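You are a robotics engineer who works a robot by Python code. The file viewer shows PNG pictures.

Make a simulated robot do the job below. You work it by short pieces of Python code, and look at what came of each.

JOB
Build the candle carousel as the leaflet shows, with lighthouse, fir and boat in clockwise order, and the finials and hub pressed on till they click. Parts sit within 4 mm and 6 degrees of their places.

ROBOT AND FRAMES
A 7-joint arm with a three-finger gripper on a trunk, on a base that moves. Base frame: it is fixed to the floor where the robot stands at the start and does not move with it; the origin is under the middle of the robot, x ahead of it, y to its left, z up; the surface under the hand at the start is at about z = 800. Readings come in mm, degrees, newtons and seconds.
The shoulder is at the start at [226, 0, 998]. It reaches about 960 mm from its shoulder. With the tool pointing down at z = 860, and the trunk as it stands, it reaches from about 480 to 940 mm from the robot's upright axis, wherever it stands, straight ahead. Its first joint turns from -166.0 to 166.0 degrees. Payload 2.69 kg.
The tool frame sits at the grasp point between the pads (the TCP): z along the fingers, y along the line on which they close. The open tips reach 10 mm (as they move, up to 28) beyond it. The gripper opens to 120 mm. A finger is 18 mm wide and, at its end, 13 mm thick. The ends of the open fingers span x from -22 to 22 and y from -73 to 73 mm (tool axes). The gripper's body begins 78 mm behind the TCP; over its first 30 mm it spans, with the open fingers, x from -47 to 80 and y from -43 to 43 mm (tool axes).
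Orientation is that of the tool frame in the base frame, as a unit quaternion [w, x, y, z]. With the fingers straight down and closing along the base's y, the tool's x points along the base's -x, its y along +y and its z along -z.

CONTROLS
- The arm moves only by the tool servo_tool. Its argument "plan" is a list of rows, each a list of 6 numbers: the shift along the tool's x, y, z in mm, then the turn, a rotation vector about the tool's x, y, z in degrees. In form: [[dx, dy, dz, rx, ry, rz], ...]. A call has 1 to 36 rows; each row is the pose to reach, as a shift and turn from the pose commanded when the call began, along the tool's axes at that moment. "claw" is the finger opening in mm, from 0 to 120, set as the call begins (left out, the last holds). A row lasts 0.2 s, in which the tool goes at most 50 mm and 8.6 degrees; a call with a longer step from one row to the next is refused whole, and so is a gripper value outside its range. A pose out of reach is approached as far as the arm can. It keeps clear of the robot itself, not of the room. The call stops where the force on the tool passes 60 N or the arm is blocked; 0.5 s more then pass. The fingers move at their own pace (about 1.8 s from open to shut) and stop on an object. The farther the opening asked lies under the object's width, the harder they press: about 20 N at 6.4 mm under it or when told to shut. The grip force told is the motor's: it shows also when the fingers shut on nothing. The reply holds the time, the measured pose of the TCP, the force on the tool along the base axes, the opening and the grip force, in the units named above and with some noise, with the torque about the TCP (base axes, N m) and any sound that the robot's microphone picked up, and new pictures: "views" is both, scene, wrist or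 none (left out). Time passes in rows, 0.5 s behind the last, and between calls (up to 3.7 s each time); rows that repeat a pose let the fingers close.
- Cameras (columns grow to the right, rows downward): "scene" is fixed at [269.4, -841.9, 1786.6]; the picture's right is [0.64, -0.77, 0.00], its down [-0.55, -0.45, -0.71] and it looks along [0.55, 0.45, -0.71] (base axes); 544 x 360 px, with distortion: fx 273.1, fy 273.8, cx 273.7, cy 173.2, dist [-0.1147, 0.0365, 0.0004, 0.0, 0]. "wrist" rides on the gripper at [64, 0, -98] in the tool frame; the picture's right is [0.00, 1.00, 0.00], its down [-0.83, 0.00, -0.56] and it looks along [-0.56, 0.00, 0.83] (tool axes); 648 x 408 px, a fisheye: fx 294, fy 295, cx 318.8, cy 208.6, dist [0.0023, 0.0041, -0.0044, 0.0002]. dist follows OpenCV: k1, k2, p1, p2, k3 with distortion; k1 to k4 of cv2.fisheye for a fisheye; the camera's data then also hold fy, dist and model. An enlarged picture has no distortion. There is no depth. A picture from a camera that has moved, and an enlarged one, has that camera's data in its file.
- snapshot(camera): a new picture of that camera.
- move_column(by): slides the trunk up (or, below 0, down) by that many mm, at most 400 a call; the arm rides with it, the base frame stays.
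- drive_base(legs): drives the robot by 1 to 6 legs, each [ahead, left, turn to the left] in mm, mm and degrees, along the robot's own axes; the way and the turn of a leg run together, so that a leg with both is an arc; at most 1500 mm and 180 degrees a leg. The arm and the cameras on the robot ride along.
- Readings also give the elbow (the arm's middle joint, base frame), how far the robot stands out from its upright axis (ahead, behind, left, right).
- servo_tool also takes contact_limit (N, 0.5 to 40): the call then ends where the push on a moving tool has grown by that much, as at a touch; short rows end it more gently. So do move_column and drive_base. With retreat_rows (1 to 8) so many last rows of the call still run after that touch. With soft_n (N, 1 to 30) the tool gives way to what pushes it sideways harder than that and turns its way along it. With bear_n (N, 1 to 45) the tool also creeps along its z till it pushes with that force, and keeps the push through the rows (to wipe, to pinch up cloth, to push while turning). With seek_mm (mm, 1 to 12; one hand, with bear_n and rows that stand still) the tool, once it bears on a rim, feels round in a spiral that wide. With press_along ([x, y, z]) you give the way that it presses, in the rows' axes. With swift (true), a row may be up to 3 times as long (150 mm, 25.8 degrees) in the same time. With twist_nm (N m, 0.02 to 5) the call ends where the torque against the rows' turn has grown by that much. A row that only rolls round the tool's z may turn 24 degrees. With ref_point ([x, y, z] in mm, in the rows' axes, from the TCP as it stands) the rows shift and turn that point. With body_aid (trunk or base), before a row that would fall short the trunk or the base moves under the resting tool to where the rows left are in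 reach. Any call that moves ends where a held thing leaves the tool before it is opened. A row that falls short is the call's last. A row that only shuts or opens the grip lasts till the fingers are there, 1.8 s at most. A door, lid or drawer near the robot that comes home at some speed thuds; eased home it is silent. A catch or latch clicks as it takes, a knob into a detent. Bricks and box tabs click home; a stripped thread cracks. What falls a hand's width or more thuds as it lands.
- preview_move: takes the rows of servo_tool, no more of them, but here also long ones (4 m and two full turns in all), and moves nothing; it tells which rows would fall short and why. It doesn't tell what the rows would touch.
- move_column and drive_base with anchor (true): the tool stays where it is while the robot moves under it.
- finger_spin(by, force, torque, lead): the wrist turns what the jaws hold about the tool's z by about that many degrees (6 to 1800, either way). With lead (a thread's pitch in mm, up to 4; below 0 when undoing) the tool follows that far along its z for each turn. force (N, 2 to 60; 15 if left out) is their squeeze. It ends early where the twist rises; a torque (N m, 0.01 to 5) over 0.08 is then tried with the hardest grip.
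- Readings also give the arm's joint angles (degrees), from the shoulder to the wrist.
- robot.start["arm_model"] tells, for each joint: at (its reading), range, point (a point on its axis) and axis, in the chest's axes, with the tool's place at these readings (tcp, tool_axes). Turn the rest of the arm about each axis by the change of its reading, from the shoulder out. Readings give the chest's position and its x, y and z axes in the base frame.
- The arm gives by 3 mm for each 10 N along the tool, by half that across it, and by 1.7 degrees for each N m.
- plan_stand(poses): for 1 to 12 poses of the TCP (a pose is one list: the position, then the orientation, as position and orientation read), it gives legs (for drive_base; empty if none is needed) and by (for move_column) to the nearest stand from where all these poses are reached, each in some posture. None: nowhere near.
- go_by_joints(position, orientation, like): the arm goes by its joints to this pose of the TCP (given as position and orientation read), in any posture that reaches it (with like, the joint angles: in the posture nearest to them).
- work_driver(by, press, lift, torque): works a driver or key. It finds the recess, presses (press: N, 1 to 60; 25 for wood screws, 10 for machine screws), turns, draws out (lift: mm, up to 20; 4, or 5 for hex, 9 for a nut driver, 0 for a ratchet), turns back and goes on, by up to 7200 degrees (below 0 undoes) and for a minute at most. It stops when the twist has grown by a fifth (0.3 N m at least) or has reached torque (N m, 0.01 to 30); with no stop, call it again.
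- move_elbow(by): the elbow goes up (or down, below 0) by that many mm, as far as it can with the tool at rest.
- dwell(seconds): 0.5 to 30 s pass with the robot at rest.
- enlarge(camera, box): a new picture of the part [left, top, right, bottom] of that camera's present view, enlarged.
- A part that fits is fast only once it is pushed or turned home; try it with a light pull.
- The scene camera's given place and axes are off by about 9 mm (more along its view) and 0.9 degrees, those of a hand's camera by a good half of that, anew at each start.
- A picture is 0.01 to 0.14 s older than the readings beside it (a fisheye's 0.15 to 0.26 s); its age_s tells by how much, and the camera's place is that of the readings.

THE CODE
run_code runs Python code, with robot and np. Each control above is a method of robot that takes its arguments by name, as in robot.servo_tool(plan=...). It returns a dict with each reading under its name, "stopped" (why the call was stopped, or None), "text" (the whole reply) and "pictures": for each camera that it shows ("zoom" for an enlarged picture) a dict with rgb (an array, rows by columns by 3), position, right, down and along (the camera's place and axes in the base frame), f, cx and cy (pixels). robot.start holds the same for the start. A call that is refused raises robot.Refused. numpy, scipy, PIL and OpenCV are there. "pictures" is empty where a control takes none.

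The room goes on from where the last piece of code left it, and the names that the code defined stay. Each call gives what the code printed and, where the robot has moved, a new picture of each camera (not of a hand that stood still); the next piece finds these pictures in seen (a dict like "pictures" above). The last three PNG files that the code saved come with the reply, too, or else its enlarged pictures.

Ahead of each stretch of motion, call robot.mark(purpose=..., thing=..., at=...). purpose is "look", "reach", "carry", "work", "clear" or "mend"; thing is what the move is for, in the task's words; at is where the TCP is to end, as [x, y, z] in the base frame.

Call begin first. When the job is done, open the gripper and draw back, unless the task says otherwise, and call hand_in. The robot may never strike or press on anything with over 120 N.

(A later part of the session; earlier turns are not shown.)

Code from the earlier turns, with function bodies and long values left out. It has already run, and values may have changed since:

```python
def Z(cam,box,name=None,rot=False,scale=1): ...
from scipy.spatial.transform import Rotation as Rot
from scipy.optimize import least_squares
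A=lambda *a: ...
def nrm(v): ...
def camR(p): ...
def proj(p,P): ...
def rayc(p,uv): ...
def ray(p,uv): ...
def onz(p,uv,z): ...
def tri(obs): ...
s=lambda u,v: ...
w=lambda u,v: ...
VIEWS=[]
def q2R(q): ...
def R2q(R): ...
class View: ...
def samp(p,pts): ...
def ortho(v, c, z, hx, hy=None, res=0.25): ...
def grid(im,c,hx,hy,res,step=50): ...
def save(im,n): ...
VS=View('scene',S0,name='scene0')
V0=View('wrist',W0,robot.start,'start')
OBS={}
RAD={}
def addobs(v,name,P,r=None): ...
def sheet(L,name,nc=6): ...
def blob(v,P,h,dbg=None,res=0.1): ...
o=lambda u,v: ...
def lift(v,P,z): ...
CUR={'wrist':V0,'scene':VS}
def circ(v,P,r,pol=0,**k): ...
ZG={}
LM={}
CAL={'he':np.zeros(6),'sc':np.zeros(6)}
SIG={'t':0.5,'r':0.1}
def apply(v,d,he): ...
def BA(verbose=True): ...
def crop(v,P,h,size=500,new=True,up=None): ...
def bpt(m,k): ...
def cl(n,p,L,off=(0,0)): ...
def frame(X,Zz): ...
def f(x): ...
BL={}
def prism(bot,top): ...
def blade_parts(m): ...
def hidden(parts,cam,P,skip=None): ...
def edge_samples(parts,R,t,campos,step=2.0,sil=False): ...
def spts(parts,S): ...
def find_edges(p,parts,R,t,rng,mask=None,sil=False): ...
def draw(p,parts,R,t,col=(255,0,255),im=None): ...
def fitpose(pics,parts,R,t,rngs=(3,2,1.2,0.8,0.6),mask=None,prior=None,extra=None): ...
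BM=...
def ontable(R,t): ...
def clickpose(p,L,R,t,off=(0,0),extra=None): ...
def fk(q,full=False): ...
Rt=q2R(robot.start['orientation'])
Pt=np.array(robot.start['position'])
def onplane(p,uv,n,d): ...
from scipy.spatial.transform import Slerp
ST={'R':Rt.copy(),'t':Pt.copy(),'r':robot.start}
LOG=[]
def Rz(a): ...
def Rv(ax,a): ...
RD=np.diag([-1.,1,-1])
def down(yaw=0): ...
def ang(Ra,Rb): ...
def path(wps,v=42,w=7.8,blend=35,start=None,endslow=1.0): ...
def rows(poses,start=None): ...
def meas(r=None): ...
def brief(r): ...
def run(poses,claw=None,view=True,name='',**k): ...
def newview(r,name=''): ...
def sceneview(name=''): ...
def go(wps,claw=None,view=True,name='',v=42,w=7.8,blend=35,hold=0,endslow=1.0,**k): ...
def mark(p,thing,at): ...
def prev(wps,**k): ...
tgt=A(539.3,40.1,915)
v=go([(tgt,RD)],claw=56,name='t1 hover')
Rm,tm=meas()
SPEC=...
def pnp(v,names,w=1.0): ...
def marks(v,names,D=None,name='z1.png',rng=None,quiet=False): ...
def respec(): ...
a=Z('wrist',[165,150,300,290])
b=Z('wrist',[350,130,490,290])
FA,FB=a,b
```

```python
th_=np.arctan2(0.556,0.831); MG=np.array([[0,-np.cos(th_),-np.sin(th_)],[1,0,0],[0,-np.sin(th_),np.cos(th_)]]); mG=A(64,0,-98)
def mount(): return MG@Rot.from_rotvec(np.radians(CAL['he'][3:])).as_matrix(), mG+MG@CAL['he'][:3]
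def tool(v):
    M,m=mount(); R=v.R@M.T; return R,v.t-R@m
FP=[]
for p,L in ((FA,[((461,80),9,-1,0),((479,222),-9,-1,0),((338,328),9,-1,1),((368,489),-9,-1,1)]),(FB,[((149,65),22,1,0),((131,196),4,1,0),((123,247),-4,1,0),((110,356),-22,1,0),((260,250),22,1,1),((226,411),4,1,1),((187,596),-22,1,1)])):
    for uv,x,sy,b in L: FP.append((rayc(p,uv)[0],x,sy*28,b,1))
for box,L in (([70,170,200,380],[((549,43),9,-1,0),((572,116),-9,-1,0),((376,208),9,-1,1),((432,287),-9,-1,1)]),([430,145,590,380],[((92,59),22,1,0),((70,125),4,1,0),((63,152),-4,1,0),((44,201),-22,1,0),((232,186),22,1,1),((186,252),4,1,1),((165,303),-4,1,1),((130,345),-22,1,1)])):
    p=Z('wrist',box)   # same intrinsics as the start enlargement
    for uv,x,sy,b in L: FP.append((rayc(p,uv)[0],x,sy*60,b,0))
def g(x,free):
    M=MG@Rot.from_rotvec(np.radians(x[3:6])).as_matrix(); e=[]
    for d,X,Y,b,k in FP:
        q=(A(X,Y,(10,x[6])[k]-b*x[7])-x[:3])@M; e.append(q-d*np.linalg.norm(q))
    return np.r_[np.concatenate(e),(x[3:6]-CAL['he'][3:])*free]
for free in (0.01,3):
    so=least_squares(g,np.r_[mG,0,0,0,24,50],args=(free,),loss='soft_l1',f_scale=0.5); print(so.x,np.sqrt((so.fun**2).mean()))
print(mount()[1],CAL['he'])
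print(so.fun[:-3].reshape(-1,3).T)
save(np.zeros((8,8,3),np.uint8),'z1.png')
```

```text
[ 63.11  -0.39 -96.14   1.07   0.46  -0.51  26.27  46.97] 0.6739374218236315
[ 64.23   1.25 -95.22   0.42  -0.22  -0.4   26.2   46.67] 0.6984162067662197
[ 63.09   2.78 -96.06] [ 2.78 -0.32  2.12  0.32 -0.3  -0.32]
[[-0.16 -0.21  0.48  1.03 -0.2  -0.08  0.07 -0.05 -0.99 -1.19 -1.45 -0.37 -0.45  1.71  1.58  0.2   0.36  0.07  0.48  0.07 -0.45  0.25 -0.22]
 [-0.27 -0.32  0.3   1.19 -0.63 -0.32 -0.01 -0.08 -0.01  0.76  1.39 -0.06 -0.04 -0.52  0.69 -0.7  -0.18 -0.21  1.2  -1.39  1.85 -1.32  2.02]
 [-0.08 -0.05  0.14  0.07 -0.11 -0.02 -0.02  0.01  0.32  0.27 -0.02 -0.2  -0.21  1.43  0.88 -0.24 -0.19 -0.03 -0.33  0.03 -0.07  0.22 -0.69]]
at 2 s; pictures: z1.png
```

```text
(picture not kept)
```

```python
import inspect
HE0=MG.T@(A(63.8,0.9,-95.5)-mG); HES=1.0
SIG['t']=0.6; SIG['r']=0.12
def BA(verbose=True):
    names=sorted({n for _,n in OBS}); vids=sorted({i for i,_ in OBS if VIEWS[i].cam=='wrist'}); groups=sorted({ZG[n] for n in names if n in ZG})
    x0=np.r_[CAL['he'],CAL['sc'],np.concatenate([getattr(VIEWS[i],'d',np.zeros(6)) for i in vids]),np.concatenate([LM[n] for n in names]),[np.mean([LM[n][2] for n in names if ZG.get(n)==g]) for g in groups]]
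    o1=12+6*len(vids); o2=o1+3*len(names); keys=list(OBS)
    ni=np.array([names.index(n) for _,n in keys]); vi=np.array([vids.index(i)+1 if i in vids else 0 for i,_ in keys]); U=np.array([OBS[k] for k in keys])
    gi=[(k,groups.index(ZG[n])) for k,n in enumerate(names) if n in ZG]; g0=np.array([a for a,b in gi]); g1=np.array([b for a,b in gi])
    sg=np.array([[SIG['t']]*3+[SIG['r']]*3 for i in vids])*np.array([getattr(VIEWS[i],'loose',1) for i in vids])[:,None]
    R0=np.array([VS.R0]+[VIEWS[i].R0 for i in vids]); t0=np.array([VS.t0]+[VIEWS[i].t0 for i in vids])
    so_=np.where(vi==0,0.15,0.1)*np.array([2.0 if k[1][0]=='t' else 1 for k in keys])
    def f(x,ret=False):
        d=x[6:o1].reshape(-1,6); Rs=R0@Rot.from_rotvec(np.radians(d[:,3:])).as_matrix(); ts=t0+d[:,:3]
        ts[1:]+=Rs[1:]@x[:3]; Rs[1:]=Rs[1:]@Rot.from_rotvec(np.radians(x[3:6])).as_matrix(); L=x[o1:o2].reshape(-1,3)
        q=np.einsum('ni,nij->nj',L[ni]-ts[vi],Rs[vi]); dist=np.linalg.norm(q,axis=1); e=(q/dist[:,None]-U)*dist[:,None]
        if ret: return list(zip(Rs,ts)),L,np.linalg.norm(e,axis=1)
        e=e/so_[:,None]; e=e/np.sqrt(np.sqrt(1+(e**2).sum(1)/4))[:,None]
        return np.r_[e.ravel(),(x[:3]-HE0)/HES,x[3:6]/0.4,x[6:9]/10,x[9:12]/0.7,(x[12:o1].reshape(-1,6)/sg).ravel(),(L[g0,2]-x[o2:][g1])/0.1]
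    so=least_squares(f,x0,method='lm' ,x_scale='jac',max_nfev=20*len(x0)); x=so.x; ps,L,e=f(x,True)
    CAL['he']=x[:6]; CAL['sc']=x[6:12]
    for v in VIEWS:
        if v.cam=='scene': v.R,v.t=ps[0]
        elif v.id in vids: k=vids.index(v.id); v.d=x[12+6*k:18+6*k]; v.R,v.t=ps[k+1]
        else: v.R,v.t=apply(v,getattr(v,'d',np.zeros(6)),x[:6])
    for k,n in enumerate(names): LM[n]=L[k]
    C=np.sqrt(np.diag(np.linalg.pinv(so.jac.T@so.jac))); respec()
    if verbose:
        print('he',x[:6],'+-',C[:6],'mount',mount()[1]); print('sc',x[6:12]); print('z',{g:round(float(z),2) for g,z in zip(groups,x[o2:])},'+-',C[o2:])
        print('rms',np.sqrt((e**2).mean()).round(3),'worst',[(keys[k],round(float(e[k]),2)) for k in np.argsort(-e)[:4]])
        for i in vids[-verbose*6:]:
            v=VIEWS[i]; s=''
            if hasattr(v,'cmd'): R,t=tool(v); s=('vis-cmd',t-v.cmd[1],np.degrees(Rot.from_matrix(R@v.cmd[0].T).as_rotvec()))
            print(' view',i,v.name,v.d,*s)
        if 'c' in names: print('c',LM['c'],'+-',C[o1+3*names.index('c'):][:3],'span',np.linalg.norm(LM['hn']-LM['hf']).round(2))
del OBS[2,'t4']; BA()
def tip(w): return 28-(70-np.sqrt(70**2-(w/2-13)**2))
def depth(v,P,r,zs,arc):
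    a=np.radians(np.linspace(*arc,25)); D=np.c_[np.cos(a),np.sin(a),0*a]; pts=P+D[None]*r+A(0,0,1)*np.array(zs)[:,None,None]
    p=v.best(pts.reshape(-1,3)) or v.pic(); pr=samp(p,pts).mean((1,2)); return pr
zs=np.arange(-8,0,.5); print(np.c_[zs,depth(v,LM['fl'],20.05,zs,(-15,45)),depth(VS,LM['nr'],20.05,zs,(30,90))].T)
zs=np.arange(-19,-13,.5); print(np.c_[zs,depth(VS,LM['t2'],19,zs,(215,275)),depth(V0,LM['t3'],19,zs,(130,190))].T)
R,t=tool(v); print('t1 in tool',(LM['t1']-t)@R)
```

```text
he [ 1.06 -1.23  2.3   0.31 -0.37 -0.31] +- [1.   1.   1.   0.11 0.19 0.25] mount [ 63.74   1.06 -95.4 ]
sc [ -5.31 -16.34   9.62  -0.84  -0.35   0.08]
z {'bar': 815.82, 'base': 838.13, 'plate0': 853.18, 'rack': 825.56, 'tea': 820.68} +- [1.76 1.66 1.68 1.73 1.73]
rms 0.07 worst [((0, 't4'), 0.22), ((0, 't3'), 0.14), ((0, 'x1'), 0.14), ((1, 't4'), 0.11)]
 view 1 start [-0.37  0.06 -0.43  0.03  0.07  0.  ] vis-cmd [ 0.44  1.36 -0.99] [0.08 0.05 0.33]
 view 2 t1 hover [ 0.39  0.    0.4  -0.   -0.1  -0.03] vis-cmd [ 0.81  1.12 -0.89] [-0.2  -0.01  0.32]
c [711.2   19.37 838.11] +- [1.56 1.64 1.66] span 196.97
[[-8.   -7.5  -7.   -6.5  -6.   -5.5  -5.   -4.5  -4.   -3.5  -3.   -2.5  -2.   -1.5  -1.   -0.5 ]
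 [63.32 54.57 42.67 31.29 15.77  6.48  8.22 10.24 13.04 14.98 15.89 16.8  17.42 18.37 19.09 18.86]
 [37.26 35.05 30.66 22.95 14.17  7.58  6.    6.62  7.47  8.06  8.59  8.62  7.46  7.34 13.24 34.03]]
[[-19.   -18.5  -18.   -17.5  -17.   -16.5  -16.   -15.5  -15.   -14.5  -14.   -13.5 ]
 [ 66.08  63.44  61.11  58.83  56.65  54.65  54.46  56.55  59.84  63.54  66.52  69.77]
 [136.48 129.7  122.23 109.42  84.89  56.23  54.52  79.3   95.11 105.2  115.37 124.25]]
t1 in tool [ 1.17  1.17 93.42]
at 2 s; pictures: none, as the robot has not moved
```

```python
OFF={'R':np.eye(3),'t':np.zeros(3)}
def sync(v):
    R,t=tool(v); v.cmd=(ST['R'].copy(),ST['t'].copy()); OFF['R']=R@ST['R'].T; OFF['t']=t-ST['t']
    print('  vis tool',t,'off',OFF['t'],np.degrees(Rot.from_matrix(OFF['R']).as_rotvec()))
def C(p,R=None): return (np.array(p,float)-OFF['t'], None if R is None else OFF['R'].T@R)
def now(): return OFF['R']@ST['R'], ST['t']+OFF['t']
def grip(w,n=1,view=False,name='grip',**k): return run([(ST['t'].copy(),ST['R'].copy())]*n,claw=w,view=view,name=name,**k)
UP=A(0,0,1)
sync(v)
g_=LM['t1']+UP*20.2
mark('reach','tealight',g_)
go([C(g_,RD)],view=False,v=35)
grip(33)
h=LM['nl']+UP*(16.3+20.2+8)
mark('carry','tealight',h-UP*14)
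v=go([C(g_+UP*55),C(h+A(-10,-5,12)),C(h)],name='t1 over nl',blend=25)
```

```text
vis tool [540.11  41.22 914.11] off [ 0.81  1.12 -0.89] [-0.2  -0.01  0.32]
t 2.9 pos [539.0, 38.7, 850.2] F [-0.1, -8.3, 27.3] T [-1.09, 0.03, 0.05] w 60.5 g 7.4 q [63.8, 108.1, -80.0, 137.4, -71.4, 84.8, -105.4] STOP: None
    {"joints allow a turn about the tool's z of": [280.0, -70.0]}
    rows 4 meas-cmd [ 0.86 -2.24  8.43] [-1.69 -0.58 -0.03]
t 4.3 pos [540.3, 36.8, 853.5] F [-1.6, -13.7, 33.2] T [-1.24, 0.07, -0.05] w 36.7 g 7.3 q [63.5, 108.5, -79.8, 137.0, -70.8, 85.5, -105.5] STOP: None
    {'mean force': [-0.93, -12.31, 31.97], "joints allow a turn about the tool's z of": [280.0, -70.0]}
    rows 1 meas-cmd [ 1.3 -1.9  3.3] [-0.8   0.34 -0.12]
t 5.9 pos [642.2, 89.9, 874.1] F [0.3, 0.7, 0.7] T [0.01, 0.02, 0.02] w 33.1 g 0.1 q [48.7, 108.4, -83.6, 116.4, -70.8, 87.3, -111.6] STOP: None
    {"joints allow a turn about the tool's z of": [290.0, -60.0]}
    rows 6 meas-cmd [ 1.46  1.78 -9.44] [1.6  0.46 0.23]
at 6 s; pictures: scene, wrist
```

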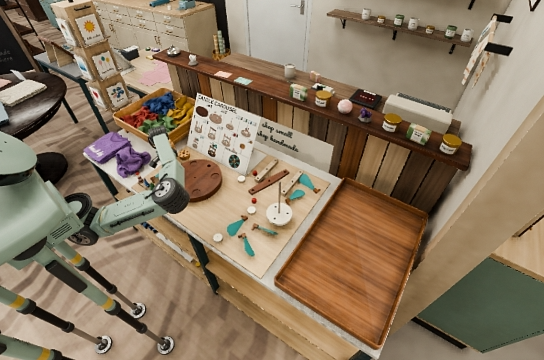

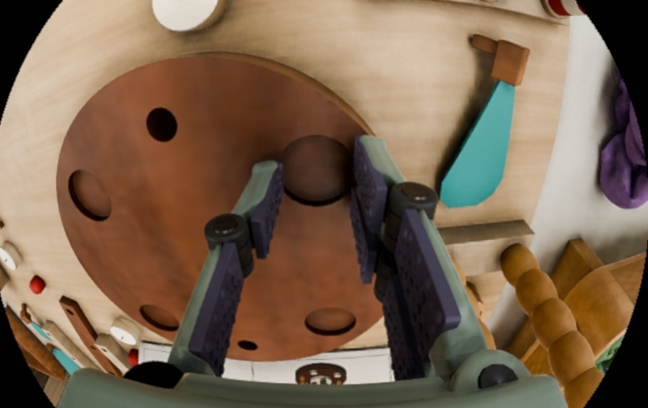

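```python
vs=sceneview()
got=marks(v,['hn','hf','fl','fr','nr','nl'],name=None)
R,t=tool(v); print('tool',t,np.degrees(Rot.from_matrix(R@RD.T).as_rotvec()))
c=crop(v,LM['t1'],50,600); c2=crop(vs,A(600,60,850),130,600)
sheet([c['rgb'],c2['rgb']],'z1.png',2)
c=(620,40); save(grid(ortho(v,c,820.7,130,170,0.35),c,130,170,0.35,20),'z2.png')
for l in LOG: print(l[0],l[1][0],l[2]['text'].replace('\n',' | '),'\n')
```

```text
hn [ 1.74 -0.44] 9.38 0.01 
  hf [ 2.21 -0.39] 9.41 0.02 
  fl [ 1.75 -0.35] 20.0 0.03 
  fr [ 2.3  -0.74] 20.06 0.03 
  nr [ 1.85 -0.54] 20.01 0.03 
  nl [ 1.57 -0.57] 19.94 0.04 
  pnp d [-1.37  0.43  0.25  0.11  0.02  0.09] res [0.05 0.05 0.02 0.05 0.02 0.07]
tool [639.89  90.42 873.59] [ 0.11 -0.04  0.17]
t1 hover [539.3  40.1 915. ] clock: 1.6 | position: [540.8, 41.7, 914.4] | orientation: [0.0, 0.0, 1.0, -0.003] | wrist_force: [-0.2, -0.2, -0.5] | torque: [-0.01, -0.01, 0.02] | gripper_width: 56.0 | grip_force: 0.1 | joint angles: [65.2, 110.2, -70.1, 133.1, -62.0, 90.1, -108.6] | elbow: [395.4, -288.2, 1132.1] | joints allow a turn about the tool's z of: [50.0, -70.0] | trunk travel left (down, up): [-575.0, 38.0] | robot x, y, heading: [1.1, 2.5, -0.2] | stands out: [587.0, 306.0, 306.0, 357.0] | chest position: [126.8, 1.4, 997.1] | chest axes: [[1.0, 0.0, 0.0], [0.0, 1.0, 0.0], [0.0, 0.0, 1.0]] 

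 [538.14  40.94 841.77] clock: 2.9 | position: [539.0, 38.7, 850.2] | orientation: [0.005, 0.003, 1.0, -0.013] | wrist_force: [-0.1, -8.3, 27.3] | torque: [-1.09, 0.03, 0.05] | gripper_width: 60.5 | grip_force: 7.4 | joint angles: [63.8, 108.1, -80.0, 137.4, -71.4, 84.8, -105.4] | elbow: [407.9, -292.5, 1113.1] | joints allow a turn about the tool's z of: [280.0, -70.0] | trunk travel left (down, up): [-575.0, 38.0] | robot x, y, heading: [1.1, 2.4, -0.2] | stands out: [585.0, 306.0, 306.0, 359.0] | chest position: [125.4, 0.4, 997.6] | chest axes: [[1.0, -0.0004, 0.0015], [0.0004, 1.0, 0.0005], [-0.0015, -0.0005, 1.0]] 

grip [539.   38.7 850.2] clock: 4.3 | position: [540.3, 36.8, 853.5] | orientation: [0.002, 0.004, 1.0, -0.02] | wrist_force: [-1.6, -13.7, 33.2] | mean force: [-0.93, -12.31, 31.97] | torque: [-1.24, 0.07, -0.05] | gripper_width: 36.7 | grip_force: 7.3 | joint angles: [63.5, 108.5, -79.8, 137.0, -70.8, 85.5, -105.5] | elbow: [406.9, -285.0, 1116.5] | joints allow a turn about the tool's z of: [280.0, -70.0] | trunk travel left (down, up): [-575.0, 38.0] | robot x, y, heading: [1.1, 2.5, -0.2] | stands out: [586.0, 306.0, 306.0, 358.0] | chest position: [124.9, 0.3, 997.3] | chest axes: [[1.0, -0.0001, 0.0021], [0.0001, 1.0, 0.0009], [-0.0021, -0.0009, 1.0]] 

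t1 over nl [640.74  88.12 883.54] clock: 5.9 | position: [642.2, 89.9, 874.1] | orientation: [0.001, 0.001, 1.0, 0.001] | wrist_force: [0.3, 0.7, 0.7] | torque: [0.01, 0.02, 0.02] | gripper_width: 33.1 | grip_force: 0.1 | joint angles: [48.7, 108.4, -83.6, 116.4, -70.8, 87.3, -111.6] | elbow: [476.3, -233.2, 1114.9] | joints allow a turn about the tool's z of: [290.0, -60.0] | trunk travel left (down, up): [-575.0, 38.0] | robot x, y, heading: [1.1, 2.5, -0.2] | stands out: [688.0, 306.0, 306.0, 306.0] | chest position: [126.5, 0.3, 996.6] | chest axes: [[1.0, 0.0, -0.0001], [0.0, 1.0, 0.0], [0.0001, 0.0, 1.0]]
at 6 s; pictures: z1.png, z2.png
```

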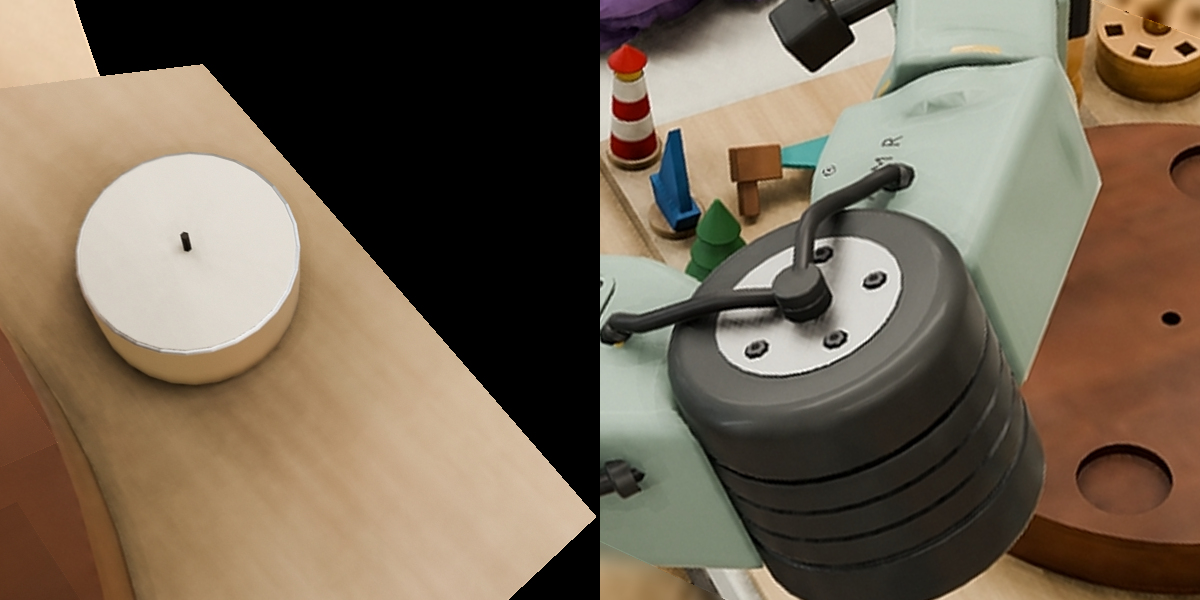

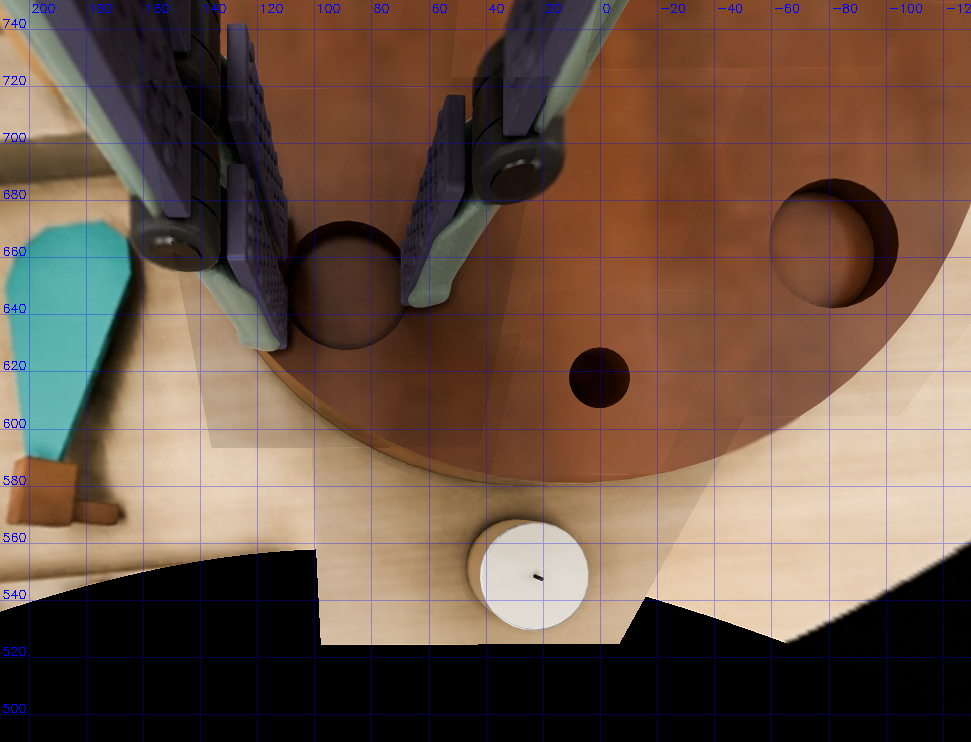

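```python
print(np.array(rows(path([(LOG[1][1][0],LOG[1][1][1])],35,start=(RD,A(539.3,40.1,915))),start=(RD,A(539.3,40.1,915)))))
# true commanded pose: chain of rows
Rc,tc=LOG[1][1][1],LOG[1][1][0]; Rw,tw=LOG[2][1][1],LOG[2][1][0]
tn=tc+Rc@Rw.T@(LOG[3][1][0]-tw); Rn=Rc@Rw.T@LOG[3][1][1]; print(tn,np.degrees(Rot.from_matrix(Rn@RD.T).as_rotvec()))
ST['R'],ST['t']=Rn,tn; sync(v)
P,rr,res=circ(v,A(548.5,23,LM['t1'][2]),18.9,-1); print(P,rr,res); T1=P
D=[]
for n in ['t2','t3','t4','x1','p1']:
    P,rr,res=circ(vs,LM[n],*SPEC[n],dbg=D); print(n,P-LM[n],rr,res)
sheet(D,'z1.png')
def run(poses,claw=None,view=True,name='',**k):
    pl=rows(poses)
    if claw is not None: k['claw']=float(claw)
    if view: k['views']='wrist'
    r=robot.servo_tool(plan=pl,**k); Rm,tm=meas(r); ST['r']=r; LOG.append((name,poses[-1],{a:b for a,b in r.items() if a!='pictures'}))
    if r['stopped'] or 'bear_n' in k or 'soft_n' in k: ST['R'],ST['t']=Rm,tm
    else: ST['t'],ST['R']=poses[-1][0].copy(),poses[-1][1].copy()
    brief(r); print('    rows',len(pl),'meas-cmd',tm-poses[-1][0],np.degrees(Rot.from_matrix(Rm@poses[-1][1].T).as_rotvec()))
    CUR['wrist']=None; CUR['scene']=None
    if view: return newview(r,name)
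def brief(r):
    print('t',r.get('clock'),'pos',r['position'],'F',r.get('mean force',r['wrist_force']),'T',r.get('torque'),'w',r['gripper_width'],'g',r['grip_force'],'q',r['joint angles'],'STOP:',r['stopped'])
    ex={k:v for k,v in r.items() if k not in robot.start and k not in('pictures','mean force') and not k.startswith('joints allow')}
    if ex: print('   ',ex)
def free(lim=3.5):
    r=ST['r']; assert not r['stopped'] and np.linalg.norm(r['wrist_force'])<lim,('unexpected',r['stopped'],r['wrist_force'])
```

```text
[[ 0.18  0.13 11.45 -0.03  0.    0.05]
 [ 0.65  0.48 41.38 -0.11  0.01  0.18]
 [ 1.02  0.75 64.74 -0.18  0.01  0.28]
 [ 1.16  0.84 73.23 -0.2   0.01  0.32]]
[640.19  89.42 875.53] [ 0.2   0.01 -0.32]
  vis tool [639.89  90.42 873.59] off [-0.31  1.   -1.93] [-0.08 -0.05  0.49]
[548.53  23.2  820.68] 18.923603748828306 0.1011469931609647
t2 [0.17 0.24 0.  ] 18.808804174708435 0.05855199896658157
t3 [-0.18 -0.32  0.  ] 18.89731884304986 0.11660411953364833
t4 [-0.16 -0.1   0.  ] 18.67056439241618 0.07469824127025274
x1 [-0.23 -0.1   0.  ] 6.800294893158009 0.04425392573847109
p1 [-0.23 -0.09  0.  ] 4.484855506271051 0.05969861399808041
at 6 s; pictures: z1.png
```

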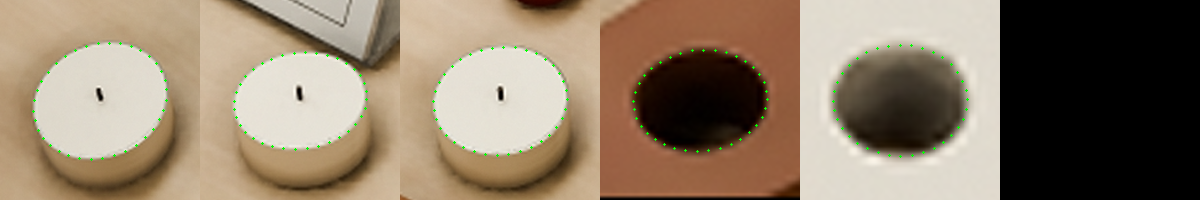

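```python
LM['t1b']=T1.copy(); SPEC['t1b']=SPEC['t1']; ZG['t1b']='tea'; addobs(v,'t1b',T1,18.92)
mark('mend','tealight',T1+UP*20)
v=go([C(T1+A(0,0,68),RD),C(T1+UP*38,RD)],claw=60,name='t1 hover2',v=35,blend=22)
free()
marks(v,['hn','c','fr','fl','hf'],name=None); sync(v)
D=[];P,rr,res=circ(v,T1,18.9,-1,dbg=D); R,t=tool(v); print(P,rr,res,'in tool',(P-t)@R); sheet(D,'z1.png')
```

```text
t 7.6 pos [549.6, 23.4, 861.6] F [0.9, 1.3, -0.6] T [-0.01, 0.03, 0.05] w 59.9 g 0.1 q [67.0, 106.9, -78.2, 135.1, -69.8, 86.2, -110.3] STOP: None
    rows 6 meas-cmd [0.77 1.2  0.99] [-0.08  0.07  0.03]
  hn [ 2.44 -1.68] 9.41 0.02 
  c [ 1.69 -2.34] 4.13 0.02 
  fr [ 0.21 -2.6 ] 19.2 0.26 REJECTED
  fl [ 1.08 -3.06] 20.06 0.06 
  hf [ 2.44 -1.76] 7.39 0.32 REJECTED
  pnp d [-2.69  0.64  0.03 -0.08  0.35 -0.13] res [0.15 0.11 0.03]
  vis tool [548.59  23.44 860.45] off [-0.24  1.24 -0.16] [0.11 0.03 0.37]
[548.12  23.3  820.68] 18.9615242043102 0.06953763822652961 in tool [ 0.42 -0.27 39.77]
at 8 s; pictures: scene, wrist, z1.png
```

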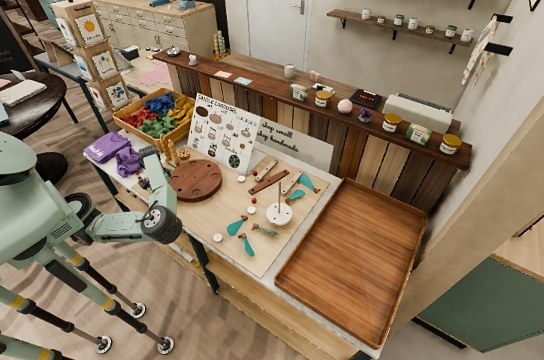

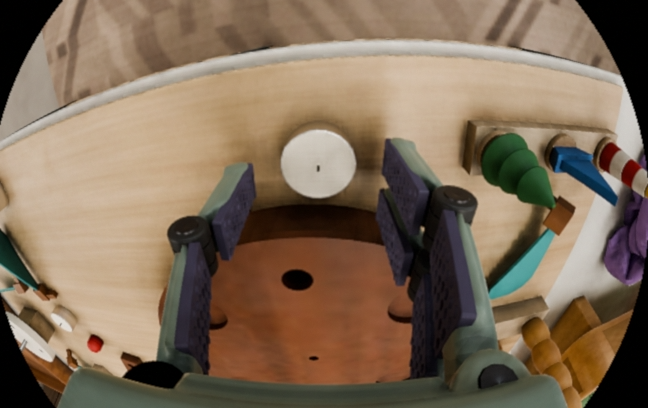

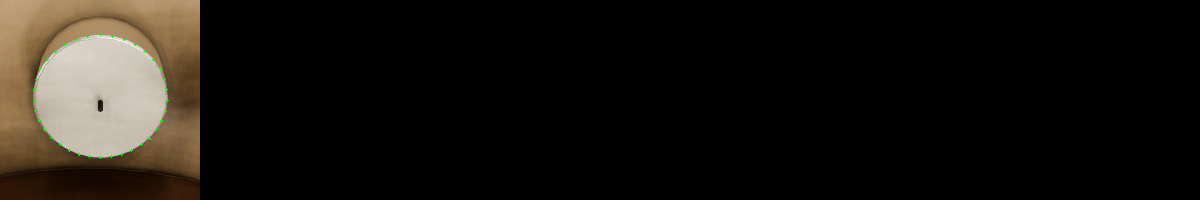

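```python
addobs(v,'t1b',P,rr)
def newview(r,name=''):
    v=View('wrist',r['pictures']['wrist'],r,name); v.R,v.t=apply(v,np.zeros(6),CAL['he']); CUR['wrist']=v
    if not r['stopped'] and np.linalg.norm(r['wrist_force'])<4 and ST.get('ok',True):
        R,t=now(); M,m=mount()
        if np.linalg.norm(t+R@m-v.t)<6: v.R,v.t=R@M,t+R@m
    return v
g_=P+UP*20.2
go([C(g_,RD)],view=False,contact_limit=4); free()
v=grip(33,view=True)
```

```text
t 8.8 pos [548.4, 22.4, 840.7] F [0.4, 0.1, 0.8] T [0.03, 0.0, 0.05] w 59.9 g 0.1 q [66.8, 105.6, -81.3, 136.4, -72.9, 84.5, -109.6] STOP: None
    rows 2 meas-cmd [ 0.04  0.34 -0.34] [ 0.22  0.14 -0.09]
t 9.5 pos [548.4, 22.5, 840.6] F [-0.24, 0.04, 0.07] T [0.0, 0.01, 0.0] w 37.6 g 7.3 q [66.8, 105.6, -81.3, 136.4, -72.9, 84.5, -109.5] STOP: None
    rows 1 meas-cmd [ 0.04  0.44 -0.44] [ 0.22  0.14 -0.09]
at 10 s; pictures: scene, wrist
```

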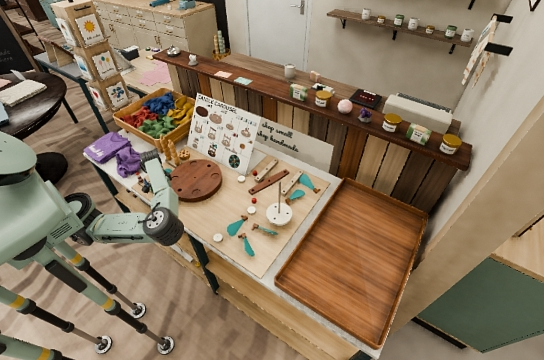

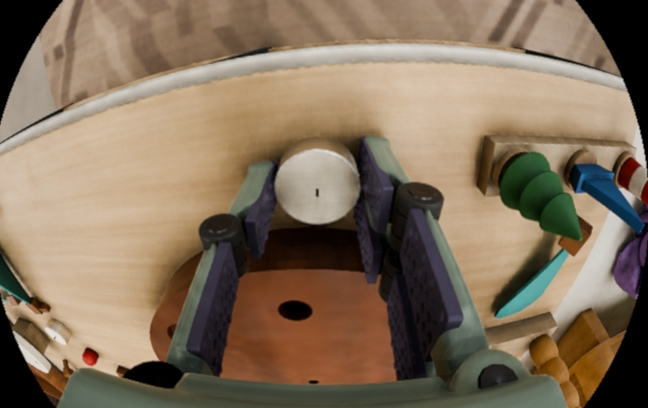

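```python
marks(v,['hn','c'],name=None); sync(v)
D=[];P,rr,res=circ(v,P,18.9,-1,dbg=D); R,t=tool(v); INH=(P-t)@R; print(P,rr,res,'in tool',INH)
h=LM['nl']+UP*(16.3+7)-RD@INH
mark('carry','tealight',h-UP*13)
v=go([C(A(*g_[:2],h[2]+16),RD),C(h+UP*14),C(h)],name='t1 over nl',blend=[16,14],v=35); free()
marks(v,['hn','c','nr','fr','fl','hf'],D=D,name=None); sync(v)
R,t=tool(v); P,rr,res=circ(v,t+R@INH,18.9,-1,dbg=D); print('tea',P,rr,res,'in tool',(P-t)@R,'to recess',LM['nl']-P); sheet(D,'z1.png')
```

```text
hn [ 3.85 -0.26] 9.61 0.02 
  c [ 0.71 -0.5 ] 3.37 0.28 REJECTED
  vis tool [548.12  23.3  840.88] off [-0.24  1.24 -0.16] [0.11 0.03 0.37]
[550.32  22.93 820.68] 19.358914813538806 0.07512795505430891 in tool [-2.2  -0.37 20.2 ]
t 11.2 pos [640.4, 88.9, 880.0] F [-0.6, 0.4, 0.3] T [-0.01, 0.01, -0.01] w 37.6 g 11.6 q [48.5, 106.1, -81.6, 116.3, -71.9, 90.1, -110.6] STOP: None
    rows 7 meas-cmd [ 0.81  0.54 -1.8 ] [0.22 0.03 0.03]
  hn [-0.71  0.14] 9.35 0.01 
  c [1.17 0.74] 3.85 0.14 
  nr [-0.54  0.43] 19.97 0.02 
  fr [-0.15  0.24] 20.1 0.04 
  fl [-0.68  0.29] 20.02 0.03 
  hf [-0.18  0.31] 9.42 0.02 
  pnp d [-0.07  0.79  0.94  0.03  0.08 -0.14] res [0.25 1.32 0.2  0.04 0.26 0.11]
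  vis tool [639.96  89.07 881.46] off [ 0.37  0.71 -0.34] [0.16 0.01 0.36]
tea [642.41  88.61 861.26] 19.556390716639715 0.0703734366385999 in tool [-2.44 -0.48 20.2 ] to recess [ -0.86   0.62 -23.12]
at 11 s; pictures: scene, wrist, z1.png
```

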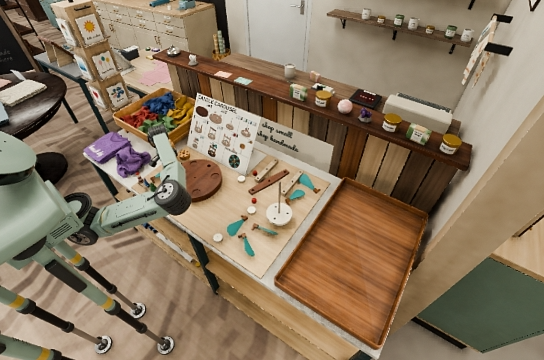

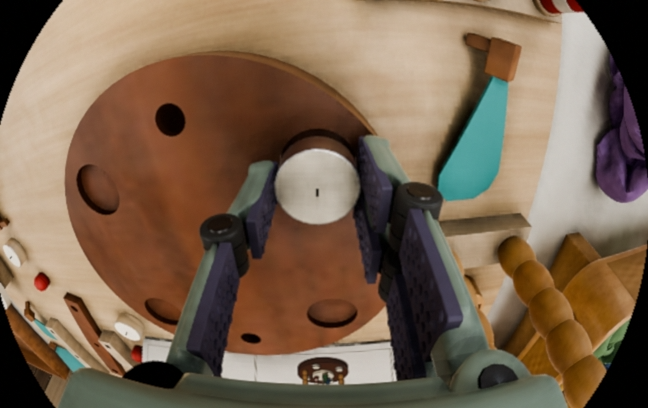

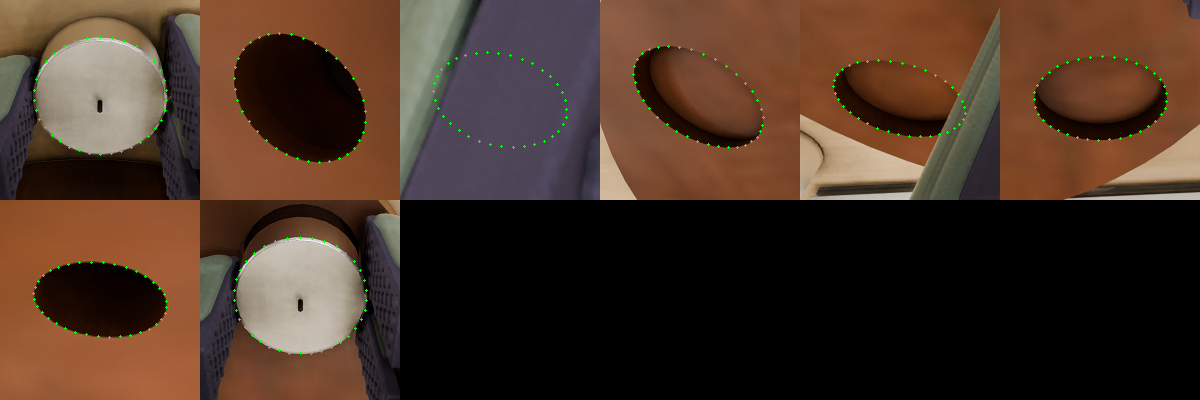

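```python
del OBS[v.id,'c']; RAD.pop((v.id,'c'),None)
SIG['t']=1.3; SIG['r']=0.22
BA()
rv=lambda R:np.degrees(Rot.from_matrix(R).as_rotvec())
def table():
    for u in VIEWS:
        if u.cam=='wrist' and hasattr(u,'cmd'):
            Rm,tm=meas(u.read); Rg=u.R0@MG.T; tg=u.t0-Rg@mG; R,t=tool(u); Rc,tc=u.cmd
            print(u.id,u.name[:10].ljust(10),sum(k[0]==u.id for k in OBS),'read',tm-tc,rv(Rm@Rc.T),'cam',tg-tc,rv(Rg@Rc.T),'vis',t-tc,rv(R@Rc.T))
table()
```

```text
he [ 1.   -1.22  2.26  0.3  -0.33 -0.26] +- [1.   1.   1.   0.11 0.18 0.24] mount [ 63.75   1.   -95.44]
sc [ -5.27 -11.06   6.02  -0.84  -0.25   0.13]
z {'bar': 816.79, 'base': 838.97, 'plate0': 853.85, 'rack': 826.51, 'tea': 821.52} +- [1.54 1.44 1.47 1.52 1.51]
rms 0.062 worst [((0, 't4'), 0.22), ((0, 'x1'), 0.13), ((1, 't4'), 0.12), ((0, 't3'), 0.1)]
 view 1 start [ 0.17 -0.14 -1.72 -0.02 -0.02  0.03] vis-cmd [ 1.07  0.99 -2.22] [ 0.02 -0.    0.27]
 view 2 t1 hover [ 1.46 -0.3   0.22 -0.   -0.18 -0.01] vis-cmd [ 1.88  0.65 -1.06] [-0.25 -0.01  0.25]
 view 3 t1 over nl [-0.84 -0.33  0.38  0.11 -0.04  0.12] vis-cmd [ 0.23  0.12 -1.8 ] [-0.12 -0.05  0.44]
 view 5 t1 hover2 [-1.62  0.35 -0.46 -0.2   0.26 -0.17] vis-cmd [ 1.03  0.77 -0.52] [ 0.01 -0.09  0.36]
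 view 6 grip [-0.13 -0.18 -0.15  0.02 -0.01  0.01] vis-cmd [ 0.09  0.94 -2.03] [0.27 0.15 0.21]
 view 7 t1 over nl [ 1.05  0.79  1.63  0.2  -0.1  -0.04] vis-cmd [1.2  0.33 0.15] [0.06 0.18 0.18]
c [710.96  18.8  838.94] +- [1.51 1.48 1.44] span 196.0
1 start      17 read [0. 0. 0.] [0. 0. 0.] cam [ 0.87  1.17 -0.52] [0.02 0.02 0.3 ] vis [ 1.07  0.99 -2.22] [ 0.02 -0.    0.27]
2 t1 hover   8 read [ 1.5  1.6 -0.6] [-0.34  0.    0.  ] cam [ 0.41  1.32 -1.29] [-0.1  -0.01  0.35] vis [ 1.88  0.65 -1.06] [-0.25 -0.01  0.25]
3 t1 over nl 7 read [ 2.01  0.48 -1.43] [-0.08 -0.12  0.2 ] cam [ 1.26  0.54 -2.06] [-0.15 -0.16  0.56] vis [ 0.23  0.12 -1.8 ] [-0.12 -0.05  0.44]
5 t1 hover2  4 read [0.77 1.2  0.99] [-0.08  0.07  0.03] cam [ 2.3  -0.1  -0.29] [-0.11  0.11  0.07] vis [ 1.03  0.77 -0.52] [ 0.01 -0.09  0.36]
6 grip       1 read [ 0.04  0.44 -0.44] [ 0.22  0.14 -0.09] cam [ 0.25  1.15 -1.86] [0.27 0.14 0.22] vis [ 0.09  0.94 -2.03] [0.27 0.15 0.21]
7 t1 over nl 5 read [ 0.81  0.54 -1.8 ] [0.22 0.03 0.03] cam [ 0.48 -0.25 -1.26] [ 0.17 -0.02  0.2 ] vis [1.2  0.33 0.15] [0.06 0.18 0.18]
at 11 s; pictures: none, as the robot has not moved
```

```python
SIG['t']=1.0; SIG['r']=0.17
def pnp(v,names=None,w=1.0):
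    names=names or [n for i,n in OBS if i==v.id]
    L=np.array([LM[n] for n in names]); U=np.array([OBS[v.id,n] for n in names]); sg=np.array([0.25 if n[0]=='t' else 0.1 for n in names])[:,None]
    rn=[k for k,n in enumerate(names) if (v.id,n) in RAD and n[0]!='t' and SPEC[n][0]>6]; rd=np.array([SPEC[names[k]][0]/RAD[v.id,names[k]] for k in rn]); rs=np.array([0.04/SPEC[names[k]][0] for k in rn])
    def g(d):
        R,t=apply(v,d,CAL['he']); q=(L-t)@R; ds=np.linalg.norm(q,axis=1)[:,None]
        return np.r_[((q/ds-U)*ds/sg).ravel(),(ds[rn,0]/rd-1)/rs if rn else [],d[:3]/SIG['t']*w,d[3:]/SIG['r']*w]
    so=least_squares(g,np.zeros(6),loss='soft_l1',f_scale=2); v.d=so.x; v.R,v.t=apply(v,v.d,CAL['he']); return so.fun[:3*len(names)].reshape(-1,3)*sg
def contrast(v,P,r):
    a=np.linspace(0,2*np.pi,48,endpoint=False); D=np.c_[np.cos(a),np.sin(a),0*a]; p=v.best(P+D*(r+1.5)) or v.pic()
    i=samp(p,P+D*(r-0.9)); o_=samp(p,P+D*(r+0.9)); return np.linalg.norm(np.log(i+12)-np.log(o_+12),axis=1)
def marks(v,names,D=None,name='z1.png',rng=None,quiet=True):
    D=[] if D is None else D; got=[]; H,W=v.full['rgb'].shape[:2]; msg=[]
    for n in names:
        uv=proj(v.pic(),LM[n])[0]
        if not(8<uv[0]<W-8 and 8<uv[1]<H-8) or (LM[n]-v.t)@v.R[:,2]<20: msg.append(n+':out'); continue
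        try:
            if n in SPEC:
                r,pol=SPEC[n][:2]; P,rr,res=circ(v,LM[n],r,pol,dbg=D,rng=rng or (4 if r>8 else 3))
                ok=abs(rr-r)<0.025*r+0.12 and res<(0.16 if n[0]=='t' else 0.09) and np.percentile(contrast(v,P,rr),25 if pol==1 else 60)>0.25
            else:
                if CUR[v.cam] is v and ((v.best(LM[n]+9*np.array([[1,1,0],[1,-1,0],[-1,1,0],[-1,-1,0]])) or {'f':0})['f']<900): v.zat(LM[n],20)
                P,rr=blob(v,LM[n],9,D); res=0; ok=8.4<rr<9.8 and np.linalg.norm(P-LM[n])<4; rr=None
        except Exception as e: msg.append(n+':err'); continue
        if not quiet: print(' ',n,(P-LM[n])[:2],rr and round(rr,2),round(res,2),'' if ok else 'REJECTED')
        if ok:
            addobs(v,n,P,rr); got.append(n)
            if v.cam=='wrist' and len(got)>=2: pnp(v,got)
        else: msg.append(n+':rej')
    if v.cam=='wrist' and got:
        e=pnp(v,got); print('  pnp',got,msg,'d',v.d,'res',np.linalg.norm(e,axis=1))
    if name and D: sheet(D,name)
    return got
u=VIEWS[6]; pnp(u); R,t=tool(u); print(t); P,rr,res=circ(u,A(549,23,LM['t2'][2]),19,-1); INH=(P-t)@R; print(P,rr,INH)
pnp(v); sync(v); R,t=tool(v); P,rr,res=circ(v,t+R@INH,19,-1); print('tea',P,rr,res,'in tool',(P-t)@R,'to recess',LM['nl']-P)
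Pb,rb,res=circ(v,P-UP*16.3,19,0,arc=(130,230),fixr=True,rng=2); print('bottom',Pb,res,LM['nl']-Pb)
```

```text
[548.44  23.01 839.02]
[549.07  22.79 821.53] 18.891988547667754 [-0.67 -0.27 17.49]
  vis tool [640.78  88.65 881.93] off [1.19 0.29 0.12] [0.07 0.17 0.19]
tea [641.64  88.23 864.43] 19.08512990834301 0.0648830972096647 in tool [-0.91 -0.4  17.49] to recess [  0.12   0.12 -25.44]
bottom [641.61  88.17 848.13] 0.028108633830788626 [ 0.15  0.18 -9.14]
at 11 s; pictures: 154_zoom.png, 155_zoom.png
```

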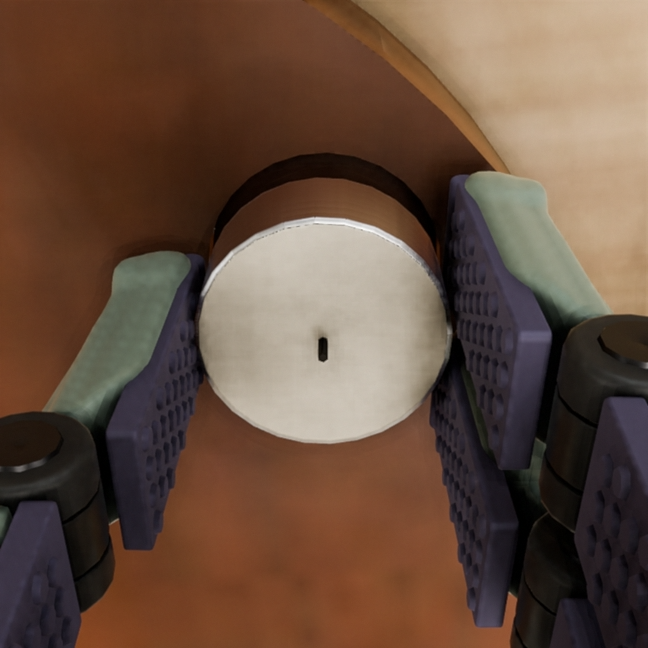

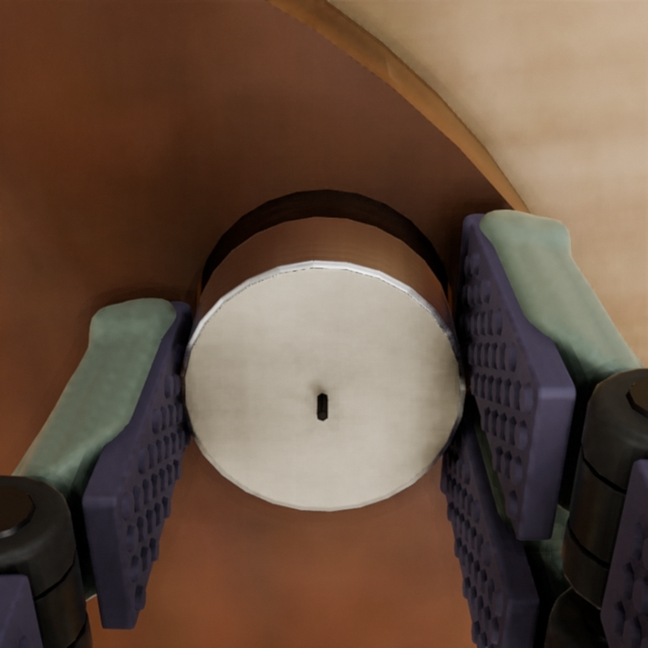

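```python
def rel(d,dR=None): return (ST['t']+np.array(d,float), ST['R'] if dR is None else dR@ST['R'])
v=go([rel([0.1,0.15,-15.0])],contact_limit=3,name='t1 down')
def base_marks(v,ex=(),**k): return marks(v,[n for n in ['hn','c','nr','nl','fr','fl','hf'] if n not in ex and n not in USED],**k)
USED={'nl'}
base_marks(v,name=None); sync(v); R,t=tool(v); P,rr,res=circ(v,t+R@INH,19,-1); print('tea',P,rr,res,'in tool',(P-t)@R,'to recess',LM['nl']-P)
save(crop(v,P,45,600)['rgb'],'z1.png')
```

```text
t 12.4 pos [640.7, 89.9, 870.9] F [0.3, -0.2, 1.4] T [-0.02, 0.02, 0.06] w 37.6 g 12.0 q [48.5, 105.5, -82.5, 116.7, -72.8, 89.4, -110.4] STOP: stopped in row 2: the force on the tool changed by as much as was asked; the commanded pose now lies on the row's line, as far along as the tool got
    {'stopped in row 2': "the force on the tool changed by as much as was asked; the commanded pose now lies on the row's line, as far along as the tool got"}
    rows 2 meas-cmd [1.01 1.39 4.1 ] [0.22 0.03 0.03]
  pnp ['hn', 'nr', 'fr', 'fl', 'hf'] ['c:rej'] d [-0.3  -0.3  -1.88 -0.03 -0.07  0.01] res [0.03 0.01 0.08 0.07 0.04]
  vis tool [640.86  89.46 869.55] off [ 0.16 -0.44 -1.35] [-0.04 -0.03  0.18]
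tea [641.77  89.09 852.06] 19.109742890364437 0.0763841529470328 in tool [-0.9  -0.39 17.49] to recess [ -0.    -0.73 -13.07]
at 12 s; pictures: scene, wrist, z1.png
```

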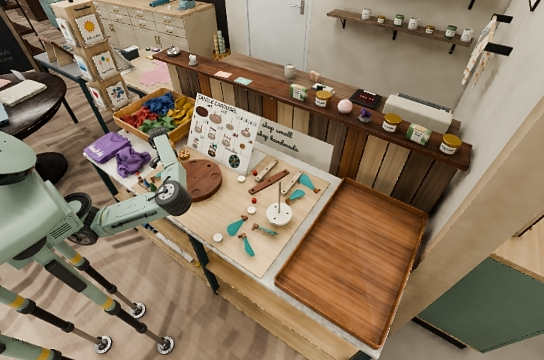

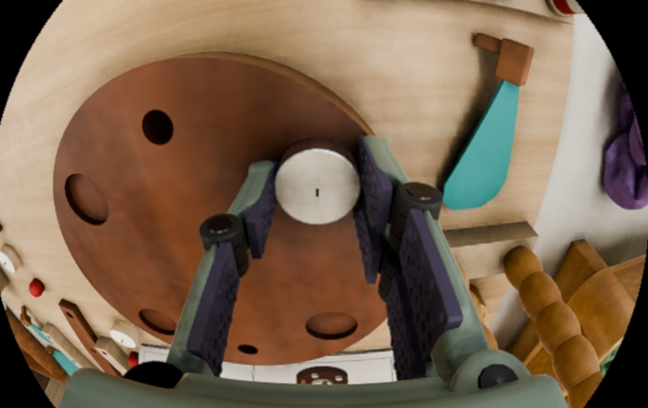

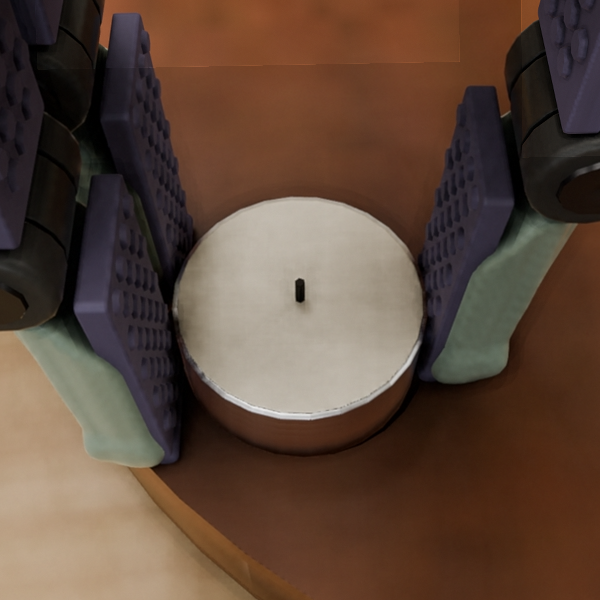

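```python
HE0=MG.T@(A(64.6,0.8,-98.2)-mG); BA(False); sync(v); print(LM['c'],LM['t2'],mount()[1])
ZT=LM['t2'][2]-16.3
def refit(n,pics_from):
    R,t=BL[n]; pics=[crop(u,t+R@A(45,0,5),75,750,new=False) for u in pics_from]
    return pics
# carry the blade poses over to the new scale
old={'c':A(707.88,17.82,848.44),'t2':A(563.44,-299.28,831.21),'k5':A(992.12,-350.42,836.17),'fl':A(763.33,96.7,848.45),'p1':A(761.86,-431.03,862.99),'hn':A(611.69,9.66,848.46)}
a=np.array(list(old.values())); b=np.array([LM[n] for n in old]); SC=np.linalg.norm(b-b.mean(0))/np.linalg.norm(a-a.mean(0)); Rr=Rot.align_vectors(b-b.mean(0),a-a.mean(0))[0].as_matrix(); print(SC,rv(Rr))
o2n=lambda P:(np.array(P,float)-a.mean(0))@Rr.T*SC+b.mean(0)
BM={k:(x if k=='phi' else x*SC) for k,x in BM.items()}; BPARTS=blade_parts(BM); print({k:round(float(x),2) for k,x in BM.items()})
BL={n:(Rr@R,o2n(t)) for n,(R,t) in BL.items()}; print(ZT,o2n([700,-300,815.1]))
for n in BL: print(n,BL[n][1],BL[n][1]+BL[n][0]@A(110,0,8.7))
def release_go(w,wps,name='',n0=1,**k):
    kk={a:k.pop(a) for a in ('v','w','blend') if a in k}
    ps=[(ST['t'].copy(),ST['R'].copy())]*n0+path(wps,**kk); assert len(ps)<=36,len(ps)
    return run(ps,claw=w,name=name,**k)
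R,t=now()
mark('clear','tealight',t+UP*40)
grip(56)
h=LM['t2']+UP*42
mark('reach','tealight',LM['t2']+UP*20)
v=go([C(t+UP*50,RD),C(h+A(-4,0,45),RD),C(h,RD)],name='t2 hover',blend=30); free()
marks(v,['hn','t2','t4','p1','c','nr'],name=None); sync(v); R,t=tool(v); print('in tool',(LM['t2']-t)@R)
```

```text
vis tool [640.96  89.57 869.81] off [ 0.26 -0.33 -1.09] [-0.02 -0.03  0.18]
[710.38  18.77 841.78] [ 563.49 -303.64  824.35] [ 64.55   0.91 -98.11]
1.0166615564072417 [-0.01  0.01 -0.01]
{'x0': -5.59, 'x1': 15.69, 'b': 5.59, 'c': 15.41, 'pw': 3.74, 'pl': 15.91, 'zc': 8.65, 'phi': 29.84, 'th': 1.16, 'r0': 17.28, 'w0': 5.95, 'r1': 85.06, 'w1': 25.62, 'r2': 99.86, 'w2': 22.83, 'r3': 108.48, 'w3': 12.4}
808.0483360171858 [ 702.29 -304.34  807.97]
A1 [ 708.85 -313.07  814.56] [ 600.87 -327.38  832.2 ]
A2 [ 698.56 -378.94  814.53] [ 725.62 -484.48  832.02]
A3 [ 636.   -369.47  814.65] [ 587.52 -467.07  831.95]
B1 [573.12 186.81 823.55] [682.47 192.11 809.73]
B3 [1037.27 -476.72  814.67] [1051.22 -368.63  831.95]
B2 [ 887.17 -412.7   823.24] [ 996.51 -420.39  810.55]
t 13.2 pos [640.7, 89.4, 871.2] F [-0.03, 0.01, 0.19] T [0.03, -0.04, 0.01] w 55.5 g 0.0 q [48.6, 105.5, -82.6, 116.6, -72.8, 89.4, -110.5] STOP: None
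    rows 1 meas-cmd [ 0.  -0.5  0.3] [0. 0. 0.]
t 16.4 pos [563.2, -304.5, 869.9] F [0.5, 0.2, -0.6] T [-0.01, -0.02, -0.01] w 55.5 g 0.1 q [97.9, 95.8, -77.9, 111.0, -80.4, 99.0, -165.1] STOP: None
    rows 14 meas-cmd [-0.03 -1.19  2.46] [-0.25 -0.14 -0.16]
  vis tool [ 563.49 -303.64  866.35] off [ 0.26 -0.33 -1.09] [-0.02 -0.03  0.18]
in tool [-0.  0. 42.]
at 16 s; pictures: scene, wrist, 171_zoom.png, 172_zoom.png, 173_zoom.png
```

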